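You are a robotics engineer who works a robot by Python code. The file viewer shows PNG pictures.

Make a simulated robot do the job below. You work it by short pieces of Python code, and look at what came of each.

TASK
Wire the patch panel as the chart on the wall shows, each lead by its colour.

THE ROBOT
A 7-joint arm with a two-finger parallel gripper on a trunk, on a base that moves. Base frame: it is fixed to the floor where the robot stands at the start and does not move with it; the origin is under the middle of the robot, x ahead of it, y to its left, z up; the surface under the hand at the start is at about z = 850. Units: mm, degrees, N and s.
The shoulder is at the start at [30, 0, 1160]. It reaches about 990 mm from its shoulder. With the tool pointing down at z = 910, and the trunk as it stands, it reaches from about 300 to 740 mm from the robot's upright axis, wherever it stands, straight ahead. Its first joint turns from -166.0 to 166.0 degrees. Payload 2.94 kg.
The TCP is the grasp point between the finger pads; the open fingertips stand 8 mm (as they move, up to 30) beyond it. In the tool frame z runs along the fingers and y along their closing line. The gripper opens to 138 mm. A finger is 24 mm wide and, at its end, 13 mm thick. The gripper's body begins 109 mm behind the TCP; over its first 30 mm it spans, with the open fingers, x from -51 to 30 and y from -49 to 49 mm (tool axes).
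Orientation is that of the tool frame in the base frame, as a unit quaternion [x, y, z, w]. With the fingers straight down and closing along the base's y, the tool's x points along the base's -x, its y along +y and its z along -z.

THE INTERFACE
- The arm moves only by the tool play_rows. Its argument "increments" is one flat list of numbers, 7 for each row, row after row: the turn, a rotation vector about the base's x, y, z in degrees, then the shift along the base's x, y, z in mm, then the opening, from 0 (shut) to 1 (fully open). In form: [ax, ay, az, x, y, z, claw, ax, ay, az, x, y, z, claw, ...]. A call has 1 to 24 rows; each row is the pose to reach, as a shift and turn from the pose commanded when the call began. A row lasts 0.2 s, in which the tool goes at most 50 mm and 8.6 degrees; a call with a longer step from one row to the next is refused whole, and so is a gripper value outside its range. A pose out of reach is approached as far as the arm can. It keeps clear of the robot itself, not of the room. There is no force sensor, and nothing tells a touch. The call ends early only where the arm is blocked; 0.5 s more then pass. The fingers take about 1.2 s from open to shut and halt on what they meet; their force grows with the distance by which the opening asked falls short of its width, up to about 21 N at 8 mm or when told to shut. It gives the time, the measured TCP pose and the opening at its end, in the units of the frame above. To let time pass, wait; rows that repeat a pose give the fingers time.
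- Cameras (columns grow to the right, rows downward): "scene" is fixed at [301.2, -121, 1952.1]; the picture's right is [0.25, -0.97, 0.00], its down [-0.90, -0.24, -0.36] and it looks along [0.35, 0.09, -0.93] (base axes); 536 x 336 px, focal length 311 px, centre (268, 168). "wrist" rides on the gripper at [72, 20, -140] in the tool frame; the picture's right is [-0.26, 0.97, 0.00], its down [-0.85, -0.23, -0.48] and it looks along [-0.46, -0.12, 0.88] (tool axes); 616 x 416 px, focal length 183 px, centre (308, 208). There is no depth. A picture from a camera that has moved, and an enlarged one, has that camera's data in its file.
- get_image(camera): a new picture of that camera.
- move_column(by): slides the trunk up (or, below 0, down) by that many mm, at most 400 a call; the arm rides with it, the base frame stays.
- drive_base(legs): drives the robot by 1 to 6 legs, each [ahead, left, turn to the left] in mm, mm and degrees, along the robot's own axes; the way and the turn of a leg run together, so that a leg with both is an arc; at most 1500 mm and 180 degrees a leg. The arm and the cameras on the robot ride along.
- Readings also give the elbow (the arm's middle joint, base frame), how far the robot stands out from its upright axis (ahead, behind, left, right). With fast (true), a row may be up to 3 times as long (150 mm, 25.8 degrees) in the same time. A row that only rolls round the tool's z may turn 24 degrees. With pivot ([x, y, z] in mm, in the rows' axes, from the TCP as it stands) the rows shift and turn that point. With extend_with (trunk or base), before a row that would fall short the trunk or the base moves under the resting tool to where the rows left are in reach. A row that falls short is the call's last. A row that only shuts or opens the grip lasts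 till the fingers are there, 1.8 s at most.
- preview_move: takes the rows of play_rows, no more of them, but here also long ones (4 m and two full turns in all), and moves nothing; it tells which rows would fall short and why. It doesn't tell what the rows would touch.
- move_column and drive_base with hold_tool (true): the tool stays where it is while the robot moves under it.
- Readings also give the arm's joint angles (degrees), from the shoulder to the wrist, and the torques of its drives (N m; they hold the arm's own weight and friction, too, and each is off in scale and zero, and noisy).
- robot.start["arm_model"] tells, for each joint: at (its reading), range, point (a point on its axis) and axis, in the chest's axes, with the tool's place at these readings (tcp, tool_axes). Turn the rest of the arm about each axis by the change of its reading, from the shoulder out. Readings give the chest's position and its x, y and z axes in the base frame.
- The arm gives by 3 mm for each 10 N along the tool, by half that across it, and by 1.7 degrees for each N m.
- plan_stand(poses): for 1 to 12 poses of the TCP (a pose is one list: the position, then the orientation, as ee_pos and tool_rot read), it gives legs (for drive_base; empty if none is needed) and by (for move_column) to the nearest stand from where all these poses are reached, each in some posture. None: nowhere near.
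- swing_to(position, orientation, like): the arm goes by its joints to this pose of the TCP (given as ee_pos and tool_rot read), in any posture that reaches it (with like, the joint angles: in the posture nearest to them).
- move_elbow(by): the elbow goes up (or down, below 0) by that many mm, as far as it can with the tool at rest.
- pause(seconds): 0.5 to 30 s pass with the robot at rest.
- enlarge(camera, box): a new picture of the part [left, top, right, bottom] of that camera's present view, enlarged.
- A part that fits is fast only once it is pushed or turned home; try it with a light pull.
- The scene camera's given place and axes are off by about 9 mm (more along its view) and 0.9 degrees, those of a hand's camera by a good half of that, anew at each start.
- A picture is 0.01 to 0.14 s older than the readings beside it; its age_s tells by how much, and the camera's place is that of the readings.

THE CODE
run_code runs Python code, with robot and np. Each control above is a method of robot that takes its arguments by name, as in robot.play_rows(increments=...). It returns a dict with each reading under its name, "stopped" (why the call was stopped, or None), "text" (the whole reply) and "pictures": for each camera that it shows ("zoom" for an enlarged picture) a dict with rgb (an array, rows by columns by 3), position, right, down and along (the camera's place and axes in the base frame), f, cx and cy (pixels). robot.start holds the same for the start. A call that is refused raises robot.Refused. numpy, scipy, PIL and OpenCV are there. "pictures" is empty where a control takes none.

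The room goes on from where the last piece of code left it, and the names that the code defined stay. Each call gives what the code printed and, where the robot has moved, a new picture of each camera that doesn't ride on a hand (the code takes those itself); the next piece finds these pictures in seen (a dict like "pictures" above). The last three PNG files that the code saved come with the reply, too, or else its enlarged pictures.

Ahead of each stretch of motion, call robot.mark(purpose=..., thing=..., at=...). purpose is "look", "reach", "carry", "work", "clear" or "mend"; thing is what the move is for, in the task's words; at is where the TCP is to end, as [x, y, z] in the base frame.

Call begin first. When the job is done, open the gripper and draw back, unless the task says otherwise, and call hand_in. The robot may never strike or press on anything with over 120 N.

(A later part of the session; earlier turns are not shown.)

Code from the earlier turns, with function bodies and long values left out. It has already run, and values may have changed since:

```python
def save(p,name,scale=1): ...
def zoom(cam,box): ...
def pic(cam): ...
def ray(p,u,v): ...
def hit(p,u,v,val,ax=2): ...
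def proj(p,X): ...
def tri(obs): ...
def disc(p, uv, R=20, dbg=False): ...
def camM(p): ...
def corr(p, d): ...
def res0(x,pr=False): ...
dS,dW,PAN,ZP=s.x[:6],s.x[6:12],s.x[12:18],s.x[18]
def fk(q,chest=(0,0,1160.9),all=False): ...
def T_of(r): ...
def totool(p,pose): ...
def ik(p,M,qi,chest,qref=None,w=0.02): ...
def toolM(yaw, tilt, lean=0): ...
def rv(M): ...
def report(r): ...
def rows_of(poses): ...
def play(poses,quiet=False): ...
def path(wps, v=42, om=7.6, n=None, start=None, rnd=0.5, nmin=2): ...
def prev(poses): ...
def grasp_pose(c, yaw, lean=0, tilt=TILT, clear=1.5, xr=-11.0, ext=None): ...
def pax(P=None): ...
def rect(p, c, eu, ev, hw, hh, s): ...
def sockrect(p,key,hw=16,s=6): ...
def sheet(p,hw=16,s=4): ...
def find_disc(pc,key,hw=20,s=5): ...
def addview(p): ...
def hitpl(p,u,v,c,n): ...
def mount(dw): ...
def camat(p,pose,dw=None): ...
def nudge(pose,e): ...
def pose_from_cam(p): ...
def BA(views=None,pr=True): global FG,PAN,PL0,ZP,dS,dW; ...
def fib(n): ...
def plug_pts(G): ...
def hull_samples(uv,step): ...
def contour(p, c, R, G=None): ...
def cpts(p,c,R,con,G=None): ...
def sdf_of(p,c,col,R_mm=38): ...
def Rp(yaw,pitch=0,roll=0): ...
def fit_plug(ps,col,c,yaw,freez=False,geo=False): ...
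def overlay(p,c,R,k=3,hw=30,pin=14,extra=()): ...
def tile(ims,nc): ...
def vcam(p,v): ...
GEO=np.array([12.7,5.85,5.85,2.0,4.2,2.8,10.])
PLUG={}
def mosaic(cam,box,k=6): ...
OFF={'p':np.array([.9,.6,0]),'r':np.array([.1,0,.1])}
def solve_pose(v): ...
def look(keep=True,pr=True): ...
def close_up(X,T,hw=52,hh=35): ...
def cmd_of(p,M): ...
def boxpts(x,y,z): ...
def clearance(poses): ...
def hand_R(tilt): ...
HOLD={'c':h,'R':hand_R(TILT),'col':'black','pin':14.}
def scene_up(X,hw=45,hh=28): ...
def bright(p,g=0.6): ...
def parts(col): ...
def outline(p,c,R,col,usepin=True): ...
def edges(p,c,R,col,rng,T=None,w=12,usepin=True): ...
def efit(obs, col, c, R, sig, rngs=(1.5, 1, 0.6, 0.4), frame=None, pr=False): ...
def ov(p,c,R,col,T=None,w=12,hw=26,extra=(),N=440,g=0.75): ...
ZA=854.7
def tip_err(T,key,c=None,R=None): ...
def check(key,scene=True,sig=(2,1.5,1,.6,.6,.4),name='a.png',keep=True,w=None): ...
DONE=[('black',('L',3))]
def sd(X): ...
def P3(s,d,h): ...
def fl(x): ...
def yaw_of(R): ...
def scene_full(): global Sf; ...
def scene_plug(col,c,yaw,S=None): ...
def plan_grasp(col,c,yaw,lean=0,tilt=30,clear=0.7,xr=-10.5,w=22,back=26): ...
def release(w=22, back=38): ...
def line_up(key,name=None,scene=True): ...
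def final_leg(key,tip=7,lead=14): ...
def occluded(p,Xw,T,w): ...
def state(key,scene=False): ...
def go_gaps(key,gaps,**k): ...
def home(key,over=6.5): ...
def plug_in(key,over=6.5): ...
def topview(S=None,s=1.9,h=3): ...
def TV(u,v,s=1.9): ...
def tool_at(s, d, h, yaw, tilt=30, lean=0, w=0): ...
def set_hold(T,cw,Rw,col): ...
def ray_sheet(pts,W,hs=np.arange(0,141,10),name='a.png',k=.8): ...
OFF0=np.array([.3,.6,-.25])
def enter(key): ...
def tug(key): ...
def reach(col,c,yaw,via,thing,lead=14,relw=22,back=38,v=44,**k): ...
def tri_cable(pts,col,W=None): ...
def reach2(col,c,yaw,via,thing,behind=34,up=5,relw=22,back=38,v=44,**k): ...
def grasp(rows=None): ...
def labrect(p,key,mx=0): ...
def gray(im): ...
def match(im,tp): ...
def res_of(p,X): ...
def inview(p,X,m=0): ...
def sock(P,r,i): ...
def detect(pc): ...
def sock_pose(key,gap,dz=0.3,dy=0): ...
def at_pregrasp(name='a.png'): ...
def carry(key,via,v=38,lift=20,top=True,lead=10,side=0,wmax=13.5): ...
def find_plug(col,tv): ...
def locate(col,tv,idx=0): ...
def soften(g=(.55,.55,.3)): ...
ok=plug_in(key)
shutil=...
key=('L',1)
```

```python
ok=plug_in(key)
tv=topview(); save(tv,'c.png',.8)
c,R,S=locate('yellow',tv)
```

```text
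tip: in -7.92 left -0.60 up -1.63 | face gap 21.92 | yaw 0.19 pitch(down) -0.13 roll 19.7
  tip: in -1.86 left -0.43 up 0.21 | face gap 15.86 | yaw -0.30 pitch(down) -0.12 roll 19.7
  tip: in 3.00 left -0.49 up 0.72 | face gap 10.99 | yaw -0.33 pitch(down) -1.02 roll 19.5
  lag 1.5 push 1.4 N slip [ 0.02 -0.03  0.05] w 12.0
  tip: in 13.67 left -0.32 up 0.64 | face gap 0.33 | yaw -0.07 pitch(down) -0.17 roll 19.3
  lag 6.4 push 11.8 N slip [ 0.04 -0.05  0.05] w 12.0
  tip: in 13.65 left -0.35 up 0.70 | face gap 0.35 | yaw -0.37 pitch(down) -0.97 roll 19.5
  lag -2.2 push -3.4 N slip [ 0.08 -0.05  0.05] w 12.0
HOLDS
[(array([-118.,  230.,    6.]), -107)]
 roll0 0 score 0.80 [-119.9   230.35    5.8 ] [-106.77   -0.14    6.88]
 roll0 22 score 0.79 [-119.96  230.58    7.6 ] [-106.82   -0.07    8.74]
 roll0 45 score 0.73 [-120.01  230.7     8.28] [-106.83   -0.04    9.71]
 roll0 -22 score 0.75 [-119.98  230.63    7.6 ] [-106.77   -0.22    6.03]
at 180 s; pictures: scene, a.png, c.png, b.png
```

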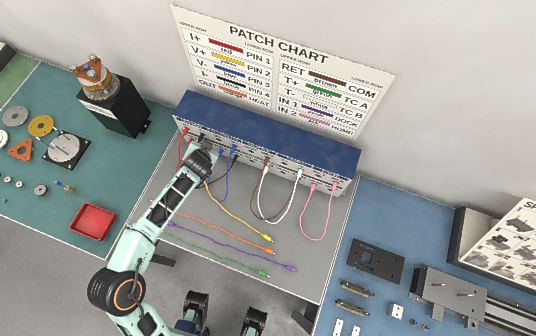

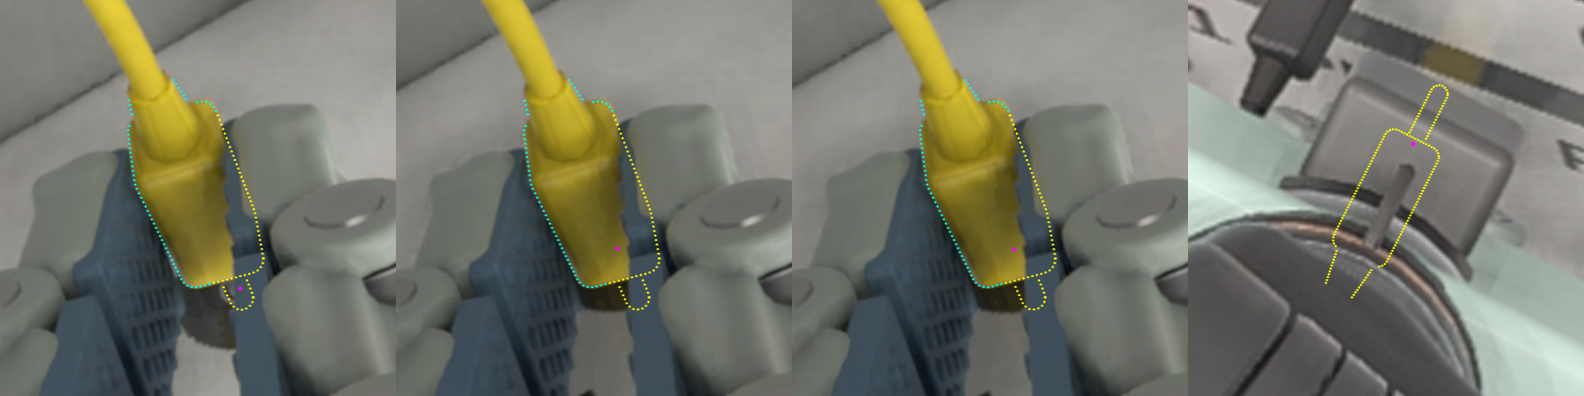

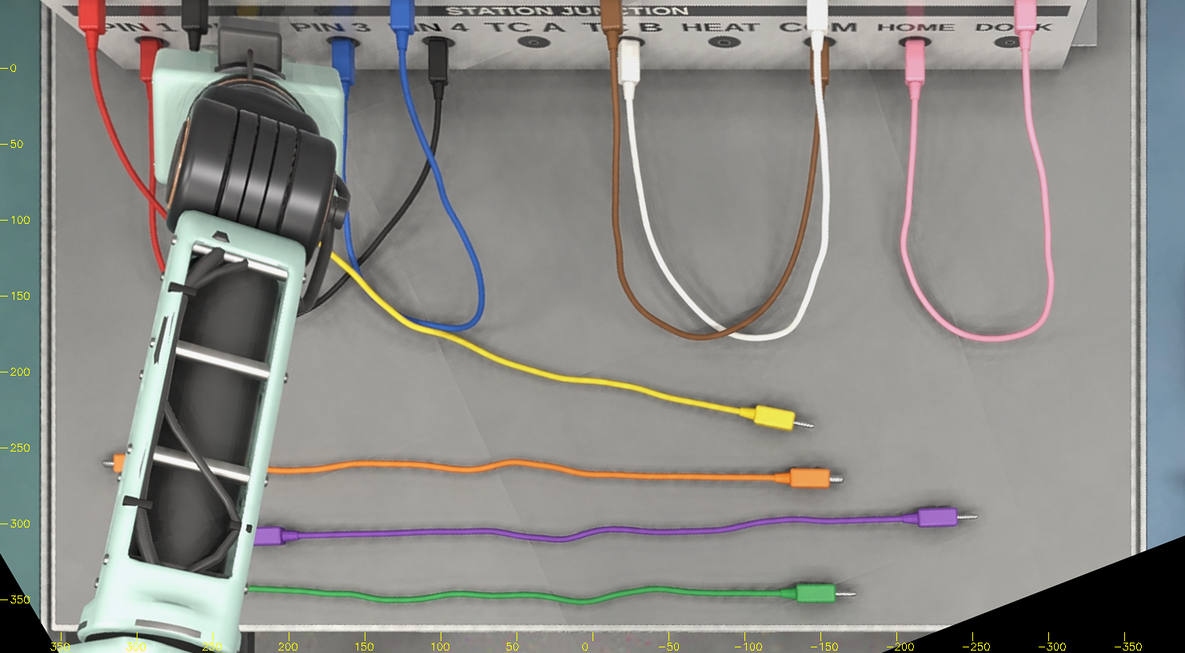

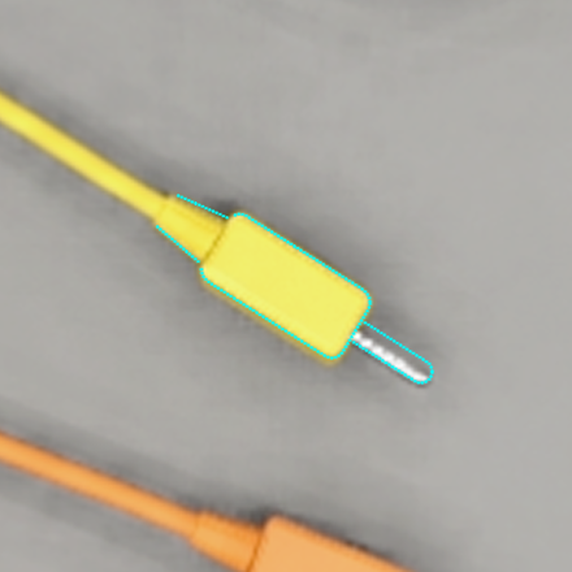

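```python
HOLD['lean']=0
reach('yellow',np.r_[c[:2],ZA],yaw_of(R),[tool_at(168,95,120,-8,lean=12),tool_at(115,180,155,-36),tool_at(-30,232,125,-90)],'yellow lead, other plug',clear=1.5,w=22,back=42)
```

```text
18 [ 13.  43.  74.  97. 116. 135. 151. 162. 167. 174. 180. 188. 195. 195. 184. 163. 147. 145.]
every row is in reach
t 184.8 stop None pos [474.8 -81.5 905.7] err [-0.04, 0.57, 0.55] roterr [-0.05, 0.18, 0.13] w 21.9 q [-57.9  64.2 -94.6  97.8  36.   78.8  68.1] chest [-0.7, -0.9, 961.6]
elbow [230.2, 257.4, 1122.1]
sockets L9 tU9 tL8 tL9 rms 0.79 true-read [ 0.07 -0.03  0.1   0.44  0.76 -1.05] true-cmd [0.02 0.16 0.23] [ 0.4   1.34 -0.5 ]
 fit [ 0.    0.   -0.69  0.43 -0.32  0.    0.16] sd [0.05 0.05 0.29 0.15 0.05 0.05] n [97] rms 0.64
 plug [ 466.6  -108.71  854.7 ] ypr [-107.46    0.      0.  ] moved [-0.43 -0.32  0.  ]
at 185 s; pictures: scene, a.png, b.png
```

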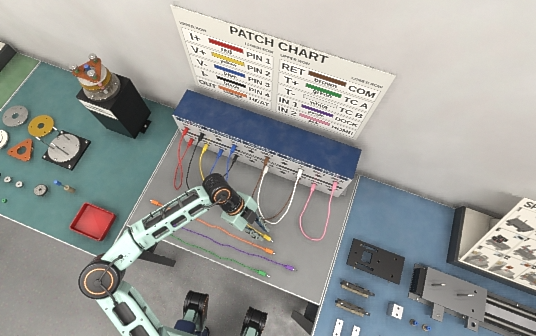

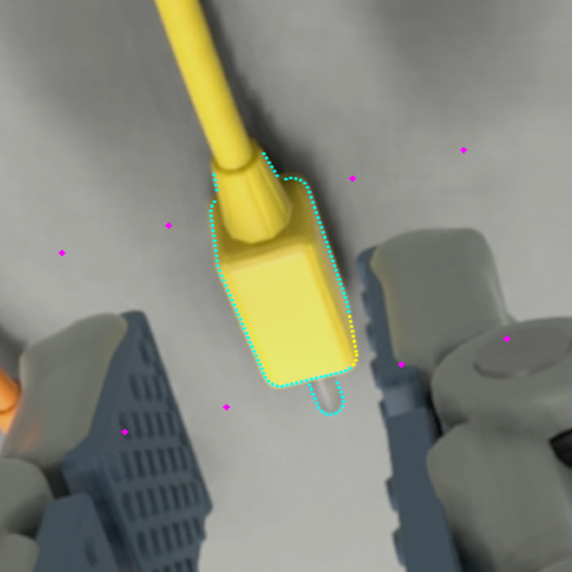

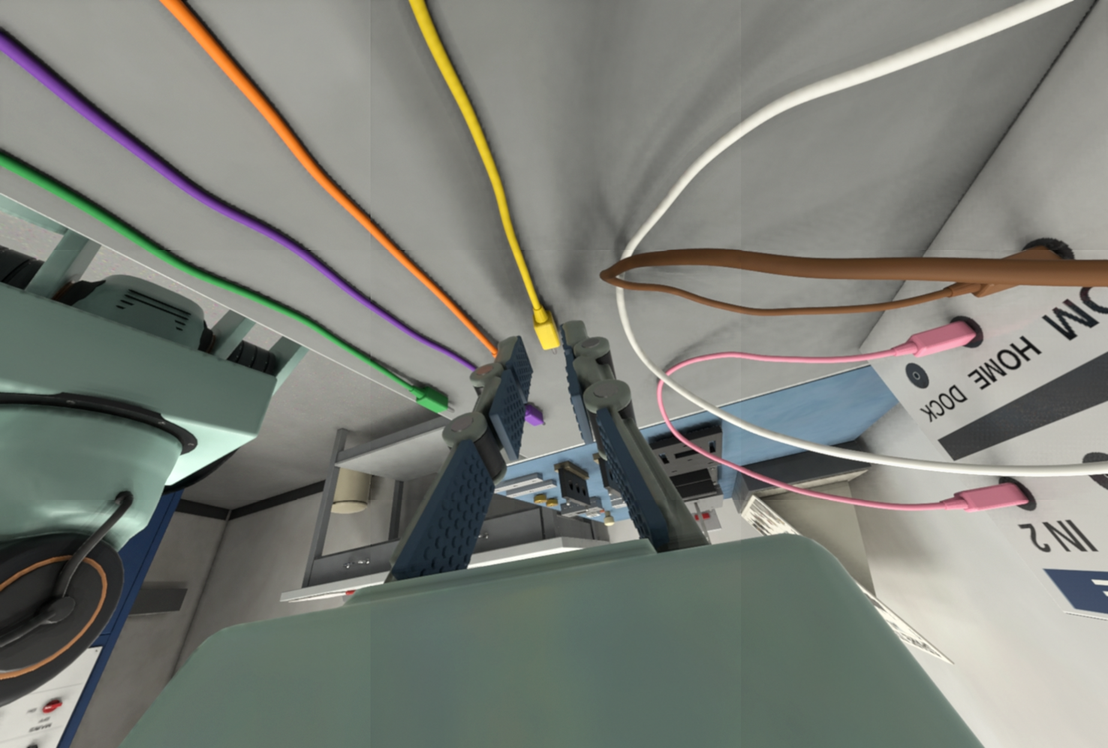

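```python
soften(); im=grasp()
key=('U',2)
carry(key,[tool_at(-85,242,68,-100),tool_at(20,235,148,-66),tool_at(122,155,170,-24),tool_at(148,76,145,-8)],lift=14)
```

```text
t 186.7 stop None pos [471.9 -94.9 881.1] err [1.12, 0.4, -1.61] roterr [0.12, -0.08, -0.11] w 12.2 q [-56.9  65.1 -92.8 100.3  37.6  75.6  68. ] chest [-0.7, -0.9, 961.6]
sockets L9 tL9 rms 0.90 true-read [-0.01 -0.05  0.26  0.3   0.83  0.53] true-cmd [ 0.11 -0.13  0.16] [ 1.41  1.23 -1.08]
 fit [-0.27 -0.11 -0.32 -0.14 -0.27  0.02  0.09] sd [1.08 0.39 0.44 0.33 0.12 0.19] n [56] rms 0.84
 in hand [-0.07 -0.27 31.05] tip corner height 0.7 w 12.2
18 [150. 169. 190. 198. 204. 212. 210. 201. 187. 174. 161. 149. 131. 104.  72.  46.  34.  24.]
every row is in reach
t 190.7 stop None pos [ 675.6  140.8 1011. ] err [0.18, 0.14, -0.16] roterr [0.23, 0.13, 0.06] w 12.5 q [-56.2  40.6 -69.7  74.5  39.3  59.7  -3.2] chest [0.5, 0.0, 960.3]
elbow [193.4, 183.8, 1224.4]
sockets U4 U6 U8 L4 L6 L9 tU1 tU4 tU5 tU6 tU7 tU8 tU9 tL0 tL1 tL2 tL3 tL5 tL6 tL8 tL9 rms 0.49 true-read [-0.07  0.05  0.04 -1.16  0.55 -0.34] true-cmd [0.16 0.19 0.09] [-0.98  0.68 -0.5 ]
 fit [-0.03 -0.48 -0.18 -0.05 -0.07 -0.    0.02] sd [1.1  0.95 0.46 0.28 0.13 0.2 ] n [57] rms 0.88
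  tip: in -8.42 left -0.07 up 0.12 | face gap 22.42 | yaw -0.08 pitch(down) -0.28 roll -0.4
  tau6 -0.91
at 191 s; pictures: scene, a.png, b.png, c.png
```

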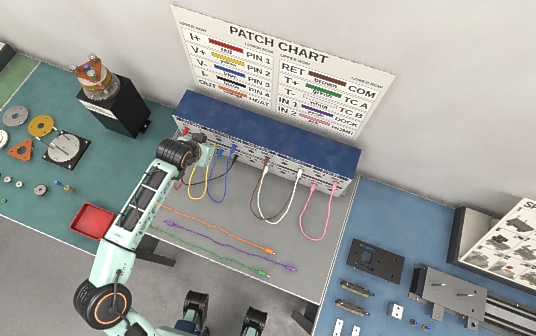

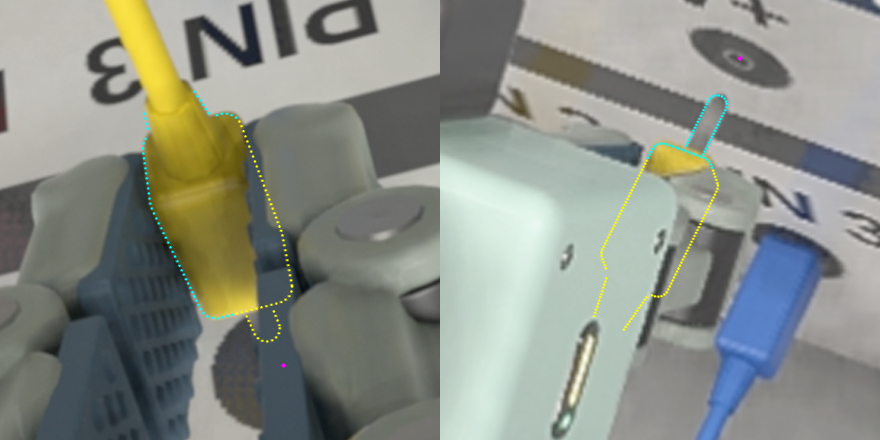

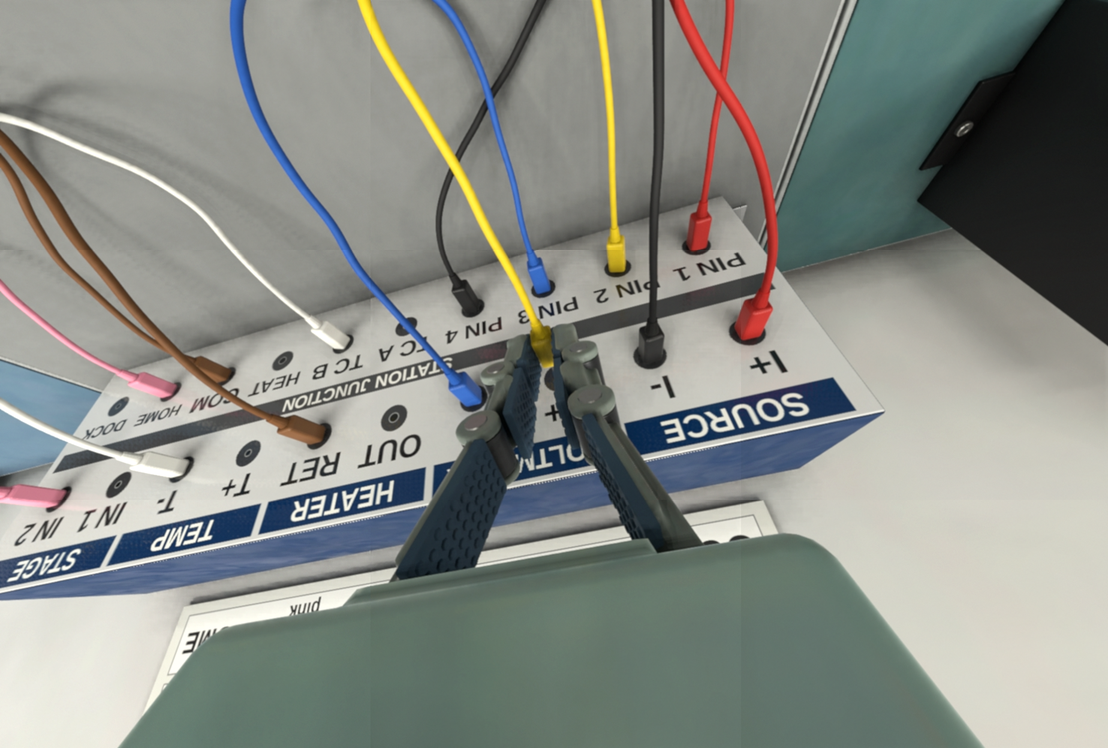

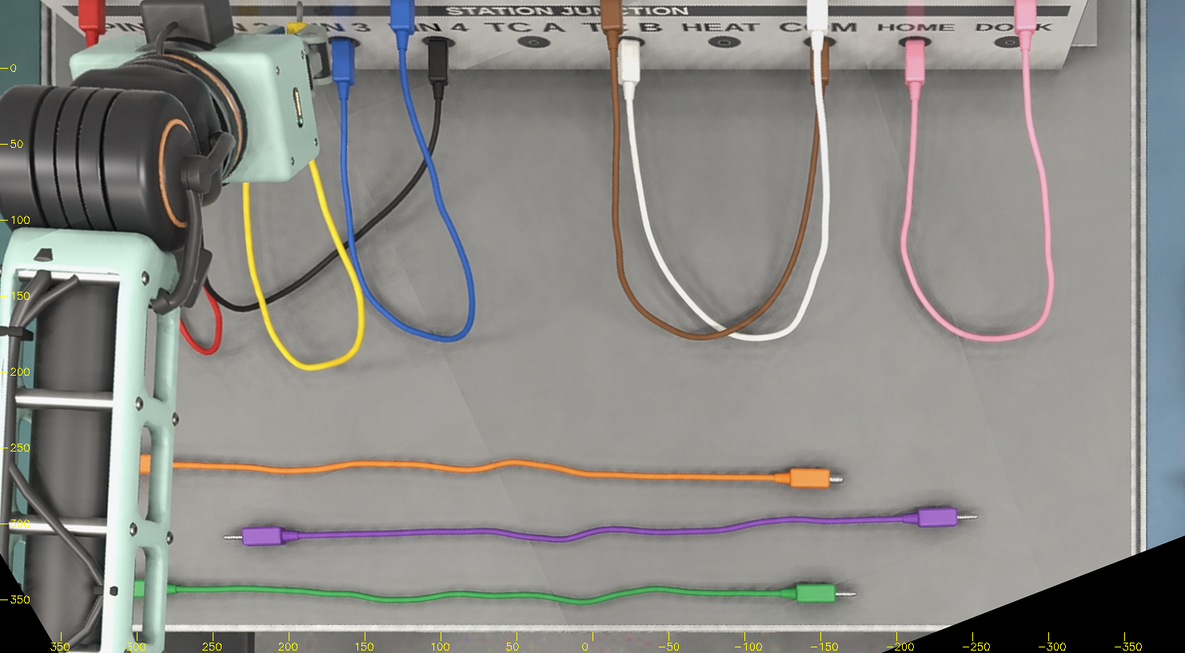

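```python
ok=plug_in(key)
if ok:
    shutil.copy('a.png','d.png')
    c,yaw,S=scene_plug('orange',*PLUG[('orange',1)])
    reach('orange',c,yaw,[tool_at(120,110,178,-18),tool_at(20,235,160,-56),tool_at(-85,272,95,-90)],'orange lead, right plug',clear=2.0,w=20,relw=22)
```

```text
tip: in -8.42 left -0.07 up 0.12 | face gap 22.42 | yaw -0.08 pitch(down) -0.28 roll -0.4
  tip: in -1.33 left 0.54 up 0.67 | face gap 15.33 | yaw -0.10 pitch(down) -0.34 roll -0.4
  tip: in 2.96 left 0.04 up 1.08 | face gap 11.04 | yaw -0.13 pitch(down) -0.70 roll -1.4
  lag 1.5 push 2.6 N slip [ 0.04 -0.04  0.04] w 12.3
  tip: in 13.32 left 0.04 up 0.78 | face gap 0.68 | yaw -0.15 pitch(down) 0.27 roll -1.2
  lag 6.9 push 14.3 N slip [ 0.12 -0.01  0.04] w 12.3
  tip: in 13.27 left 0.06 up 0.89 | face gap 0.73 | yaw -0.04 pitch(down) -0.80 roll -1.1
  lag -1.7 push -4.0 N slip [0.1  0.   0.04] w 12.3
HOLDS
 fit [ 0.   -0.    0.85  0.06  0.27 -0.   -0.27] sd [0.05 0.05 0.45 0.17 0.09 0.05] n [137] rms 0.85
 plug orange [ 425.03 -127.72  854.7 ] yaw -96.0 sd [-143.56  270.08    5.8 ]
16 [ 13.  45.  78. 106. 129. 151. 173. 195. 211. 220. 228. 228. 227. 224. 221. 220.]
every row is in reach
t 198.4 stop None pos [ 428.2 -100.5  905.1] err [0.55, -0.13, -0.55] roterr [0.12, 0.16, -0.28] w 20.4 q [-67.   58.4 -98.1 112.2  33.2  66.9  56.3] chest [-0.1, -0.4, 961.1]
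elbow [178.9, 264.5, 1154.9]
sockets L9 tU9 tL8 tL9 rms 0.98 true-read [ 0.06 -0.07  0.2   0.87  1.43 -0.45] true-cmd [ 0.18  0.09 -0.07] [ 1.42  1.3  -1.  ]
 fit [ 0.   -0.   -1.17  0.11 -0.5   0.    0.16] sd [0.05 0.05 0.29 0.15 0.05 0.05] n [99] rms 0.59
 plug [ 424.52 -127.78  854.7 ] ypr [-97.16   0.     0.  ] moved [-0.51 -0.06  0.  ]
at 198 s; pictures: scene, d.png, a.png, b.png
```

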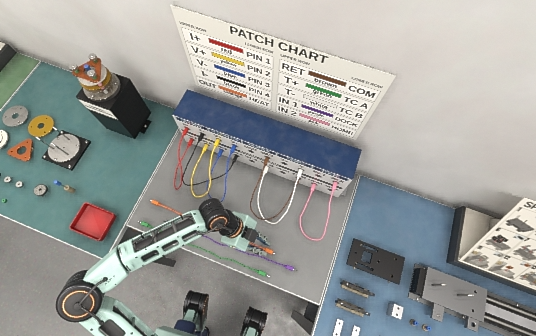

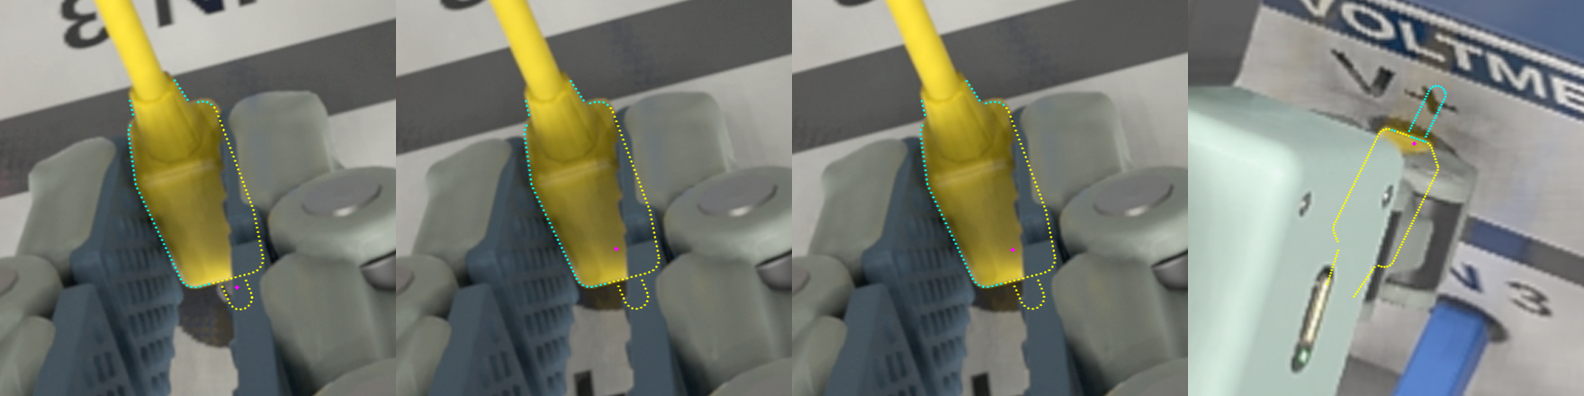

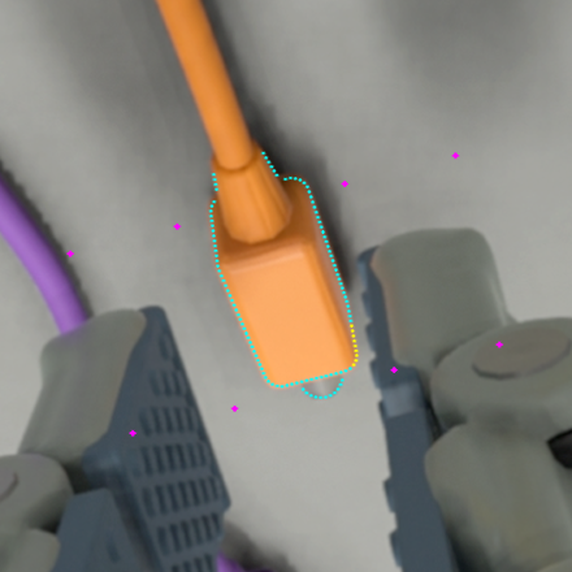

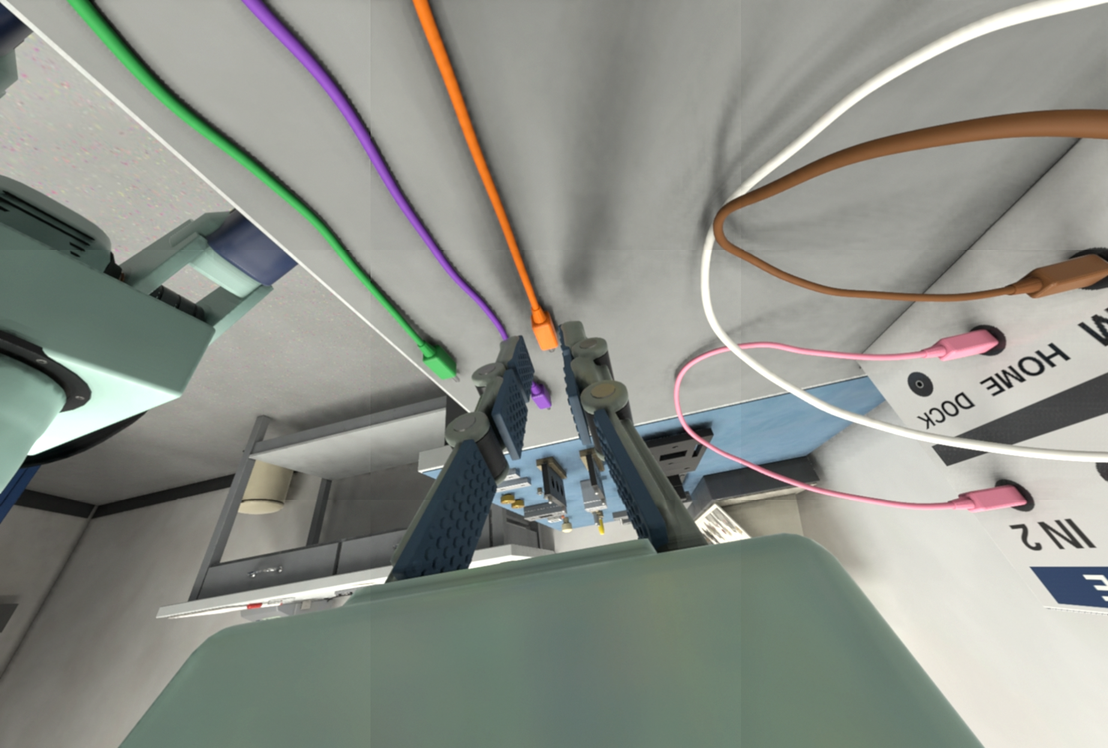

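```python
soften(); im=grasp()
key=('L',6)
carry(key,[tool_at(-130,252,78,-80),tool_at(-98,188,110,-40),tool_at(-91,112,84,-12),tool_at(-90,62,55,-6)],lift=16)
```

```text
t 200.4 stop None pos [ 427.2 -114.3  883.8] err [1.71, -0.52, 0.44] roterr [-0.19, 0.1, 0.13] w 12.0 q [-65.1  59.3 -95.6 114.2  34.7  63.5  56.1] chest [-0.1, -0.4, 961.1]
sockets L9 tL9 rms 0.67 true-read [ 0.04  0.13  0.09  0.23  0.92 -0.58] true-cmd [-0.15  0.23  0.21] [ 1.95  0.39 -0.13]
 fit [-0.15 -0.09 -0.56  0.53 -0.47  0.08  0.08] sd [1.08 0.39 0.48 0.35 0.13 0.19] n [59] rms 0.98
 in hand [ 1.28 -0.47 32.21] tip corner height 2.4 w 12.0
16 [221. 217. 212. 207. 202. 195. 183. 171. 155. 137. 118.  96.  68.  42.  28.  18.]
every row is in reach
t 204.1 stop None pos [655.  -98.9 925.4] err [-0.38, -0.13, -2.24] roterr [-0.05, -0.26, 0.09] w 12.6 q [-28.1  30.2 -52.3  94.   44.   41.8 -35.8] chest [-0.1, -0.4, 960.9]
elbow [218.1, 68.1, 1261.9]
sockets U4 U6 U8 L4 tU3 tU4 tL2 tL3 tL5 tL8 tL9 rms 1.56 true-read [ 0.03  0.03 -0.08 -0.43  0.91  1.04] true-cmd [-0.02 -0.24  0.  ] [-0.81  0.78 -1.19]
 fit [ 0.07 -0.85 -0.15  0.12 -0.    0.1   0.05] sd [1.11 0.96 0.47 0.28 0.12 0.2 ] n [62] rms 0.98
  tip: in -7.88 left 0.01 up -0.06 | face gap 16.88 | yaw -0.14 pitch(down) -1.09 roll 0.0
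  tau6 -0.79
at 204 s; pictures: scene, a.png, b.png, c.png
```

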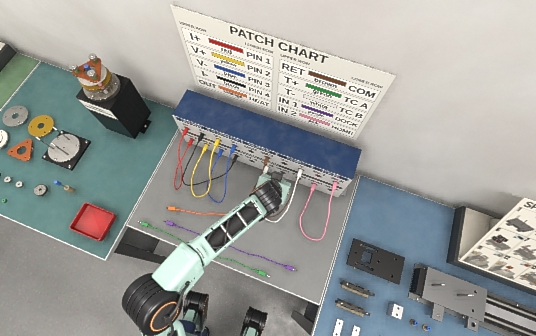

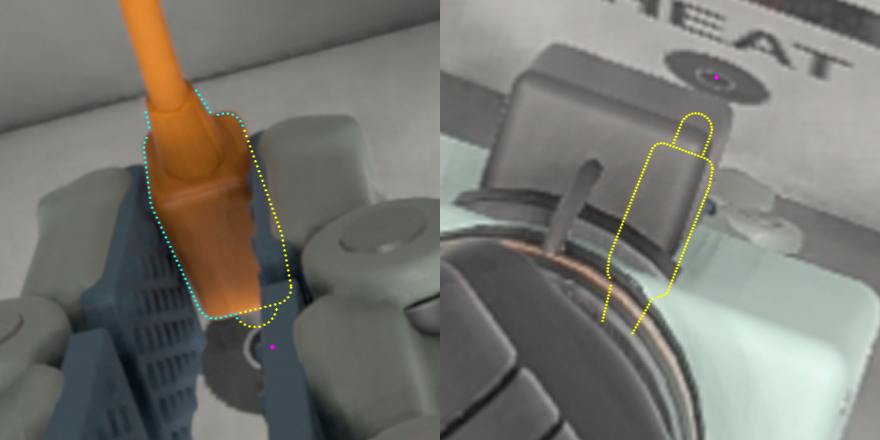

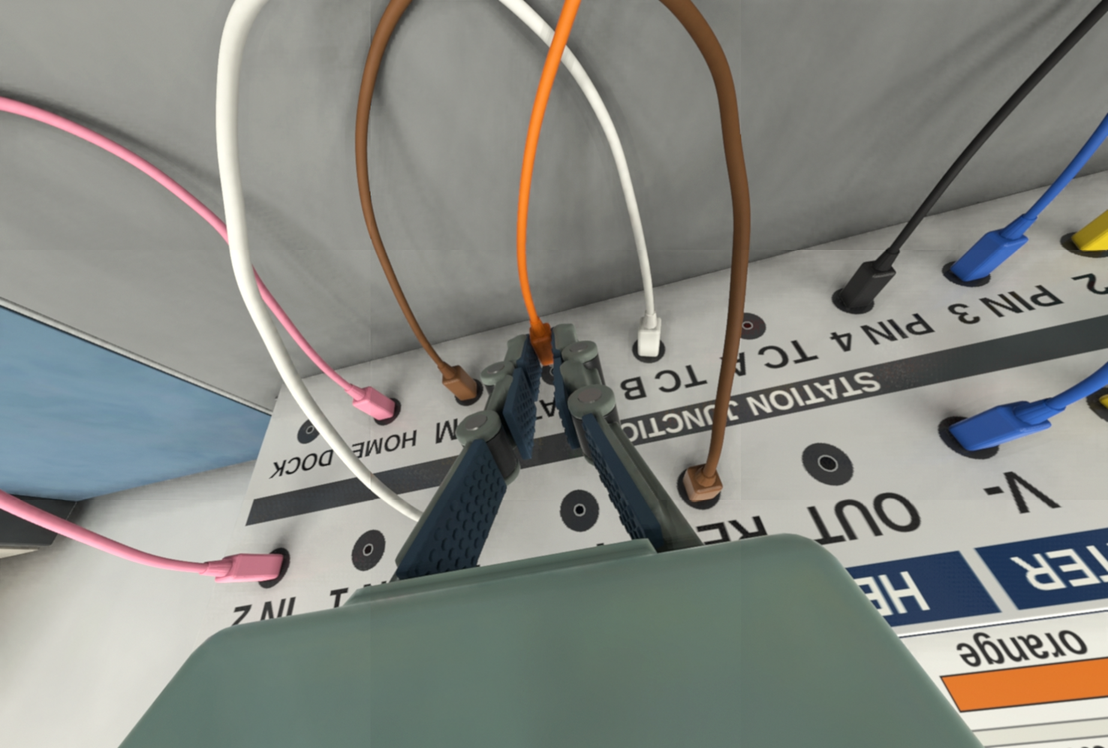

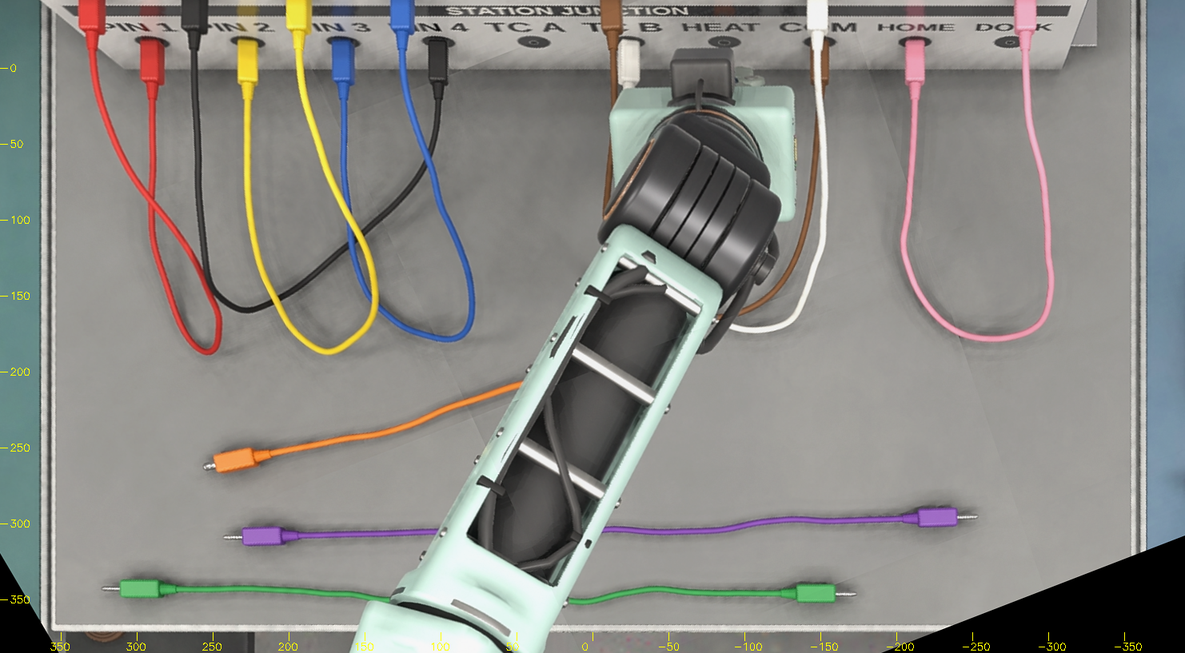

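```python
_solve=solve_pose
def solve_pose(v):
    while True:
        T,rms=_solve(v)
        if len(v['obs'])<4: return T,rms
        W=camat(v,T); ks=list(v['obs']); X=np.array([sock(PAN,*k) for k in ks]); dist=np.linalg.norm(X-W['position'],axis=1)
        e=np.linalg.norm(proj(W,X)-np.array([v['obs'][k] for k in ks]),axis=1)/np.hypot(0.05*v['f']/182.8,0.08*v['f']/dist)
        if e.max()<4: return T,rms
        del v['obs'][ks[e.argmax()]]
def sock_pose(key,gap,dz=0.5,dy=0):
    n,t,z=pax(); M=Rp(PAN[2],0,HOLD.get('roll',0)+HOLD.get('lean',0))@HOLD['R'].T
    c=sock(PAN,*key)-n*(gap+GEO[0])+z*dz+t*dy
    return c-M@HOLD['c'],M
T,Wf=look(keep=False)
ok=plug_in(key)
tv=topview(); save(tv,'c.png',.8)
```

```text
sockets U4 U6 U8 tU3 tU4 tL2 tL3 tL5 tL8 tL9 rms 0.57 true-read [ 0.03  0.01 -0.07 -0.43  0.87  1.03] true-cmd [-0.02 -0.25  0.01] [-0.81  0.75 -1.21]
  tip: in -7.87 left -0.02 up -0.07 | face gap 16.87 | yaw -0.13 pitch(down) -1.10 roll 0.0
  tip: in -2.09 left -0.41 up 0.15 | face gap 11.09 | yaw -0.13 pitch(down) 0.23 roll 0.0
  tip: in 2.12 left -0.00 up 0.73 | face gap 6.88 | yaw 0.26 pitch(down) -0.32 roll -0.2
  lag 2.3 push 3.2 N slip [ 0.07 -0.    0.04] w 12.6
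  tip: in 8.66 left -0.01 up 0.55 | face gap 0.34 | yaw 0.30 pitch(down) 0.36 roll 0.0
  lag 6.4 push 11.4 N slip [0.04 0.01 0.04] w 12.6
  tip: in 8.64 left -0.02 up 0.64 | face gap 0.36 | yaw 0.24 pitch(down) -0.64 roll -0.1
  lag -2.2 push -2.2 N slip [0.05 0.   0.04] w 12.6
HOLDS
at 207 s; pictures: scene, a.png, c.png
```

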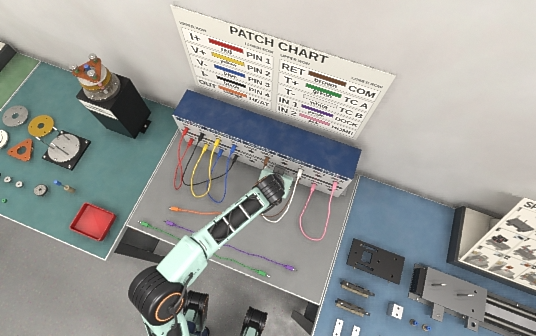

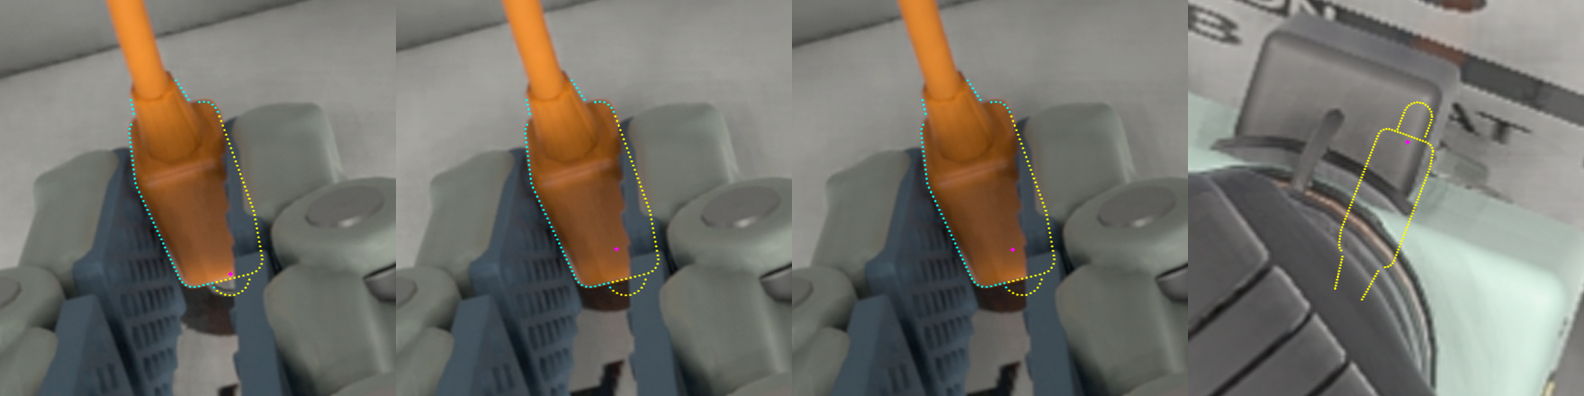

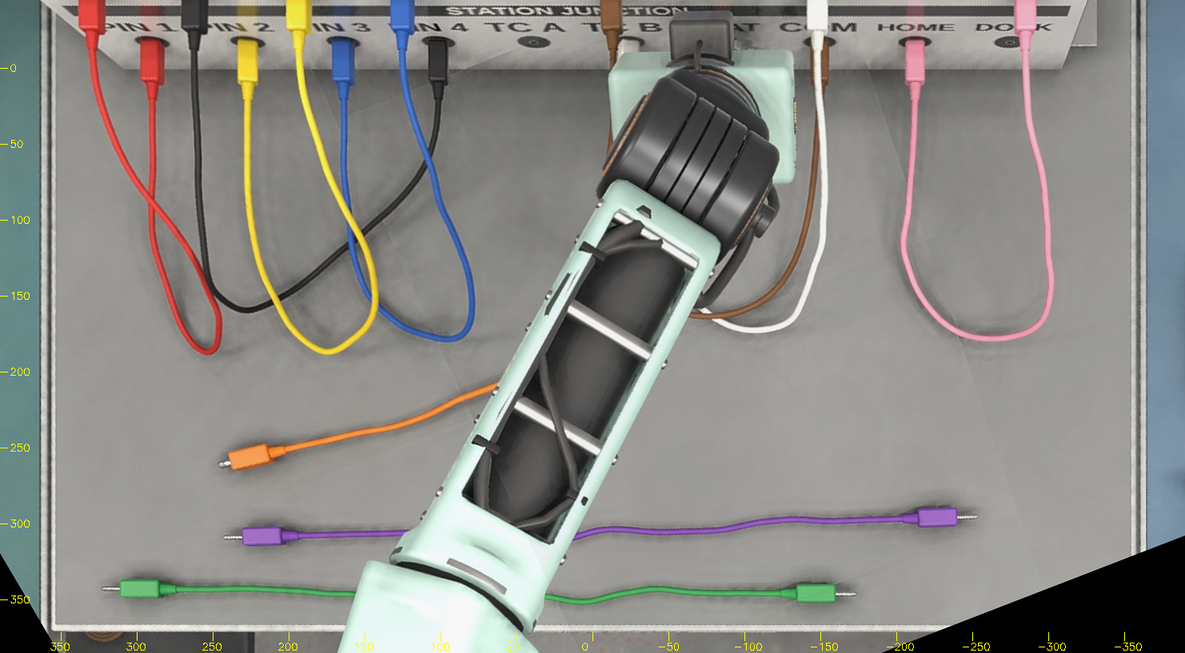

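```python
c,yaw,S=scene_plug('purple',*PLUG[('purple',1)])
reach('purple',c,yaw,[tool_at(-92,100,125,-10),tool_at(-120,215,140,-42),tool_at(-178,290,92,-84)],'purple lead, right plug',clear=1.5,w=22,relw=22)
```

```text
fit [ 0.   -0.    2.39 -0.27  0.25 -0.   -0.39] sd [0.05 0.05 0.45 0.19 0.09 0.05] n [137] rms 1.18
 plug purple [ 390.68 -207.95  854.7 ] yaw -91.8 sd [-226.96  295.77    5.8 ]
16 [ 12.  44.  76. 103. 127. 151. 174. 193. 207. 219. 231. 240. 245. 248. 250. 250.]
every row is in reach
t 211.9 stop None pos [ 390.1 -179.5  905.4] err [-1.19, 0.96, 0.25] roterr [0.24, 0.12, 0.12] w 22.5 q [-64.4  47.2 -98.5 120.9  26.2  53.   47.5] chest [-0.1, 0.8, 960.8]
elbow [172.8, 221.9, 1209.7]
sockets L9 tL9 rms 0.81 true-read [-0.02  0.09  0.17  0.54  1.12 -0.31] true-cmd [0.21 0.21 0.29] [-0.65  2.08 -0.05]
 fit [ 0.   -0.   -2.35  1.08 -0.7   0.    0.15] sd [0.05 0.05 0.3  0.16 0.05 0.05] n [93] rms 0.62
 plug [ 389.95 -209.01  854.7 ] ypr [-94.18   0.     0.  ] moved [-0.73 -1.06  0.  ]
at 212 s; pictures: scene, a.png, b.png
```

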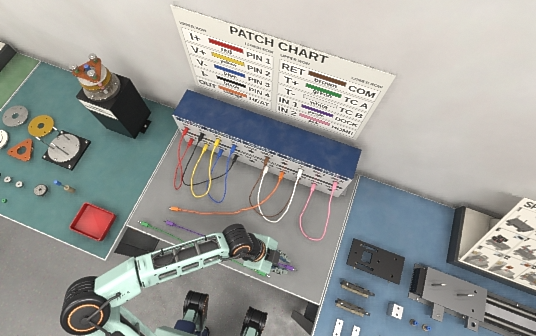

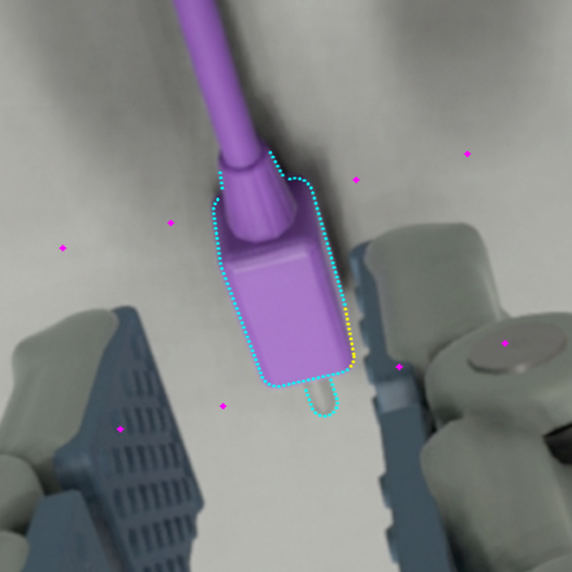

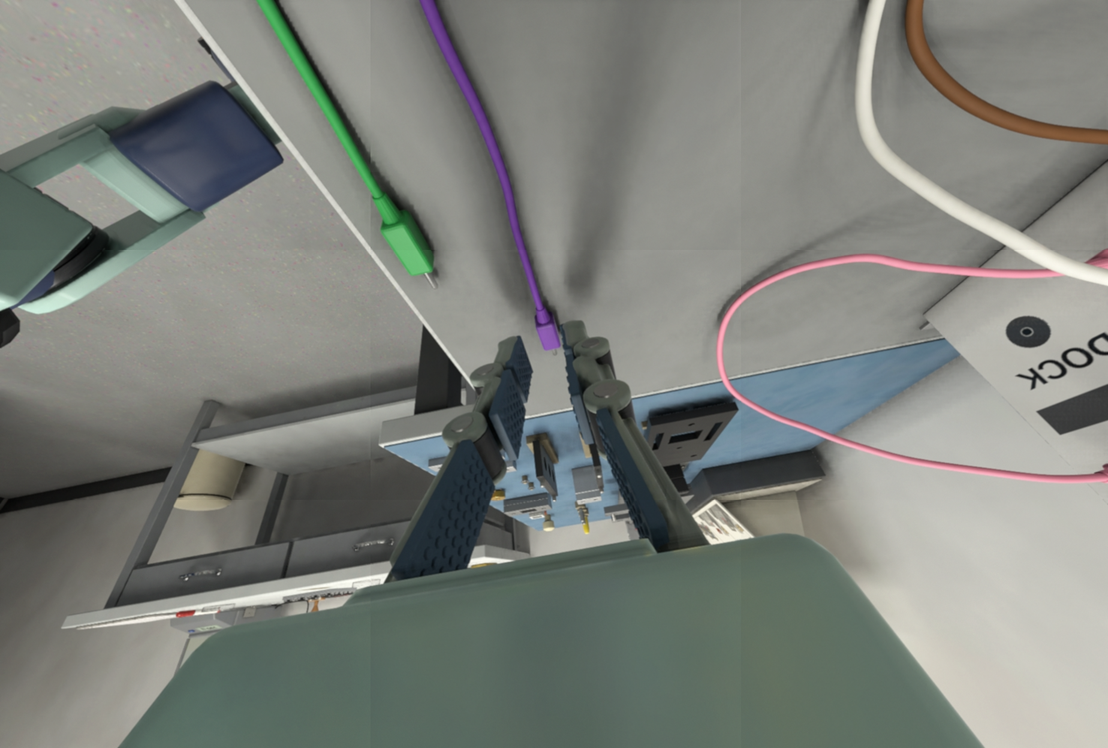

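```python
soften(); im=grasp(); HOLD['lean']=20
key=('L',9); print(clearance([(*sock_pose(key,0),0)]))
carry(key,[tool_at(-285,265,55,-74),tool_at(-332,188,62,-36,lean=10),tool_at(-316,110,56,-10,lean=20),tool_at(-286,62,52,-6,lean=20)],lift=16,side=-3)
```

```text
t 213.8 stop None pos [ 391.4 -195.1  881.1] err [0.12, 0.26, -1.47] roterr [0.02, 0.14, -0.2] w 12.2 q [-59.4  48.5 -94.2 121.3  28.2  50.2  48.7] chest [-0.1, 0.8, 960.8]
sockets  rms 0.77 true-read [-0.   -0.06  0.11 -0.56  0.    0.11] true-cmd [ 0.01  0.09 -0.09] [-0.44  0.26 -1.36]
 fit [-0.19 -0.04 -0.51 -0.56 -0.31 -0.03  0.06] sd [1.13 0.39 0.45 0.32 0.12 0.19] n [56] rms 0.78
 in hand [ 1.78 -0.32 29.67] tip corner height 0.3 w 12.2
[1.]
17 [247. 240. 233. 227. 221. 210. 197. 184. 170. 153. 134. 115.  93.  67.  43.  32.  22.]
every row is in reach
t 217.6 stop None pos [ 631.3 -286.6  921.9] err [-0.9, 0.03, -2.51] roterr [-0.16, -0.03, 0.09] w 12.2 q [ 16.3  39.9 -35.3  74.5  60.5  68.  -53.8] chest [-0.1, 0.8, 960.6]
elbow [264.8, -90.3, 1223.0]
sockets U6 U8 tU5 tU6 tU7 tU8 tL3 tL4 tL6 tL7 tL8 rms 0.67 true-read [-0.01  0.04 -0.08  1.01 -0.89  0.33] true-cmd [-0.18  0.01  0.02] [ 0.11 -0.87 -2.18]
 fit [ 0.45 -0.26 -0.27 -0.26  0.03 -0.11  0.03] sd [1.13 0.95 0.45 0.28 0.12 0.2 ] n [54] rms 0.84
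  tip: in -7.30 left -1.64 up -1.48 | face gap 21.30 | yaw -0.33 pitch(down) -0.16 roll 19.9
  tau6 -0.08
at 218 s; pictures: scene, a.png, b.png, c.png
```

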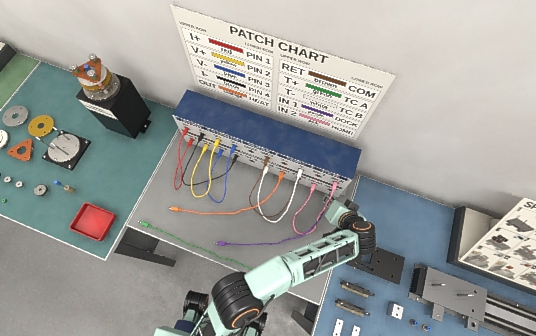

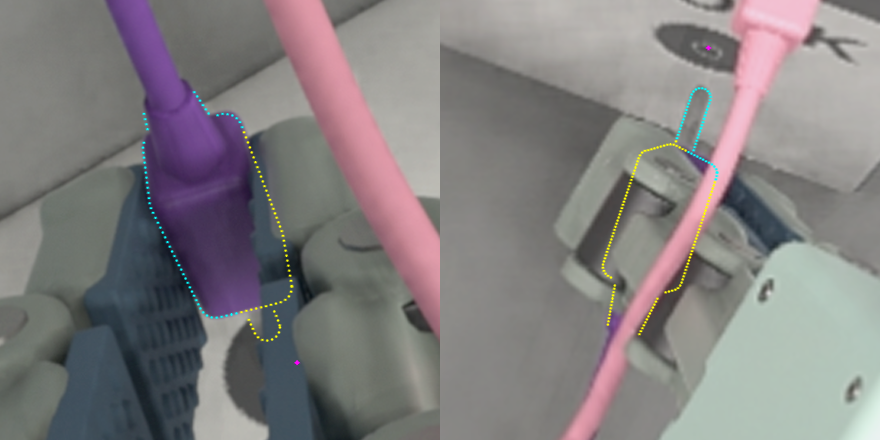

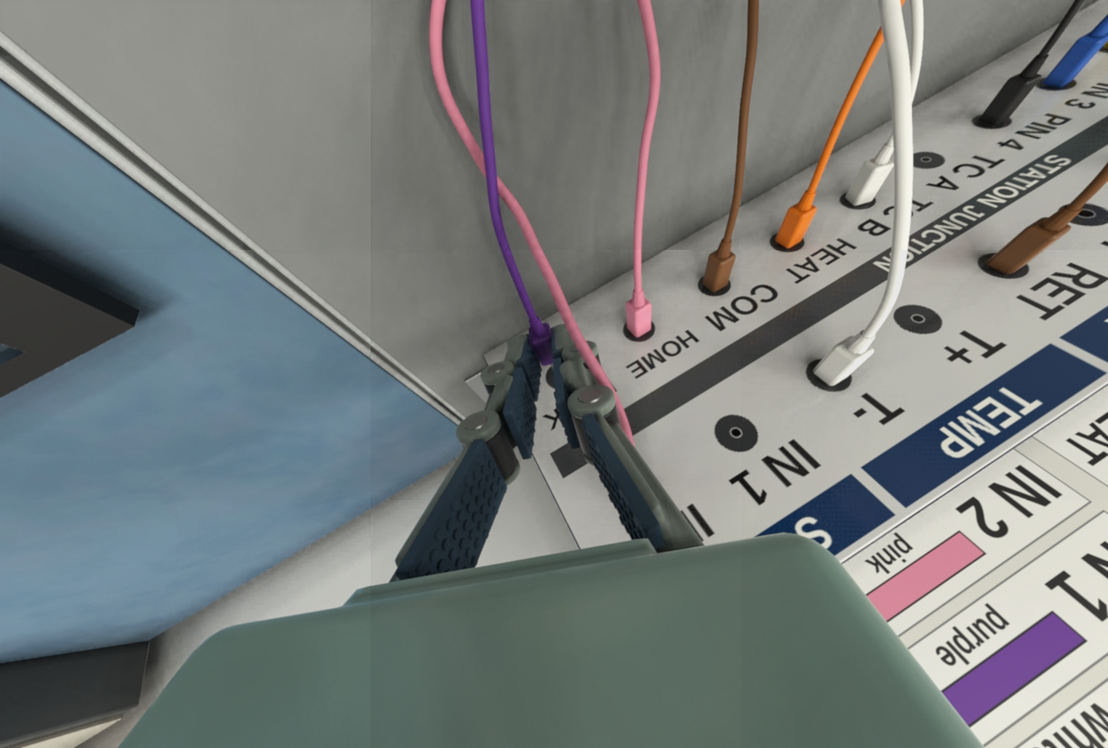

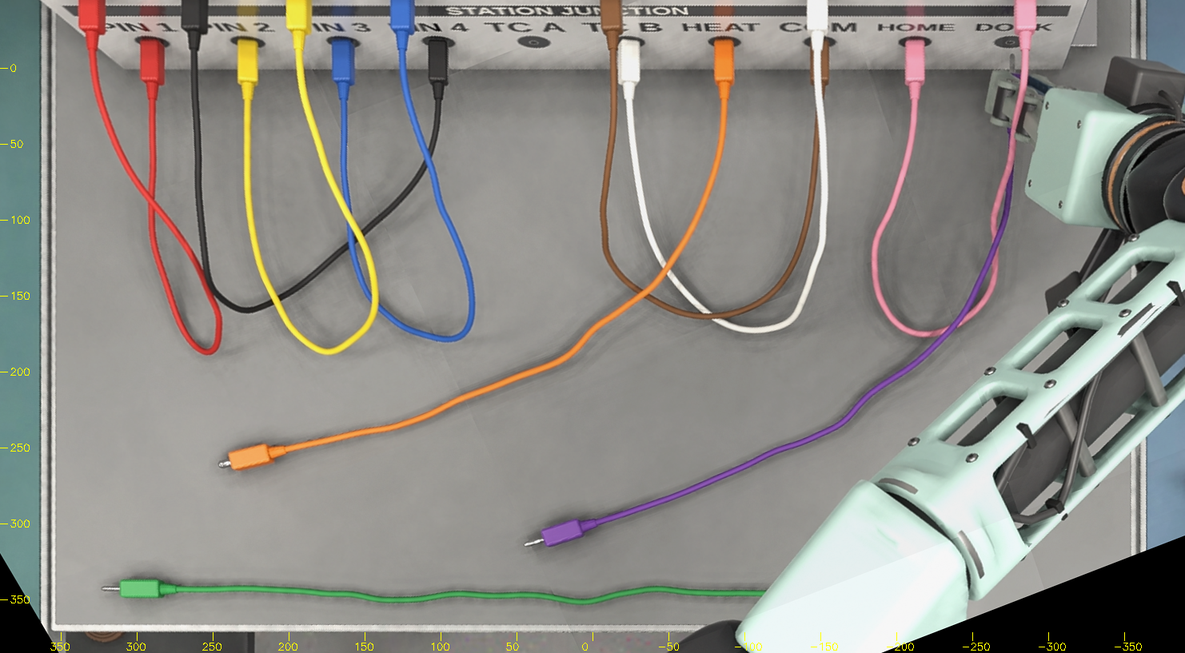

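```python
print(key, HOLD.get('lean'))
plug_in(key)
HOLD['lean']=0
print(DONE)
```

```text
('L', 9) 20
  tip: in -7.30 left -1.64 up -1.48 | face gap 21.30 | yaw -0.33 pitch(down) -0.16 roll 19.9
  tip: in -3.36 left 1.17 up -0.63 | face gap 17.36 | yaw 0.27 pitch(down) 0.02 roll 20.4
  tip: in 3.34 left -0.24 up 1.09 | face gap 10.66 | yaw -0.52 pitch(down) -0.93 roll 19.9
  lag 1.2 push 2.5 N slip [0.05 0.01 0.06] w 12.2
  tip: in 13.34 left -0.22 up 0.93 | face gap 0.66 | yaw -0.06 pitch(down) -0.17 roll 20.0
  lag 6.7 push 12.4 N slip [0.   0.02 0.05] w 12.2
  tip: in 13.26 left -0.28 up 1.01 | face gap 0.74 | yaw -0.40 pitch(down) -1.02 roll 19.9
  lag -1.8 push 0.4 N slip [0.   0.01 0.05] w 12.2
HOLDS
[('black', ('L', 3)), ('red', ('L', 0)), ('black', ('U', 1)), ('red', ('U', 0)), ('pink', ('U', 9)), ('pink', ('L', 8)), ('brown', ('U', 5)), ('brown', ('L', 7)), ('white', ('U', 7)), ('white', ('L', 5)), ('blue', ('L', 2)), ('blue', ('U', 3)), ('yellow', ('L', 1)), ('yellow', ('U', 2)), ('orange', ('L', 6)), ('purple', ('L', 9))]
at 221 s; pictures: scene, a.png
```

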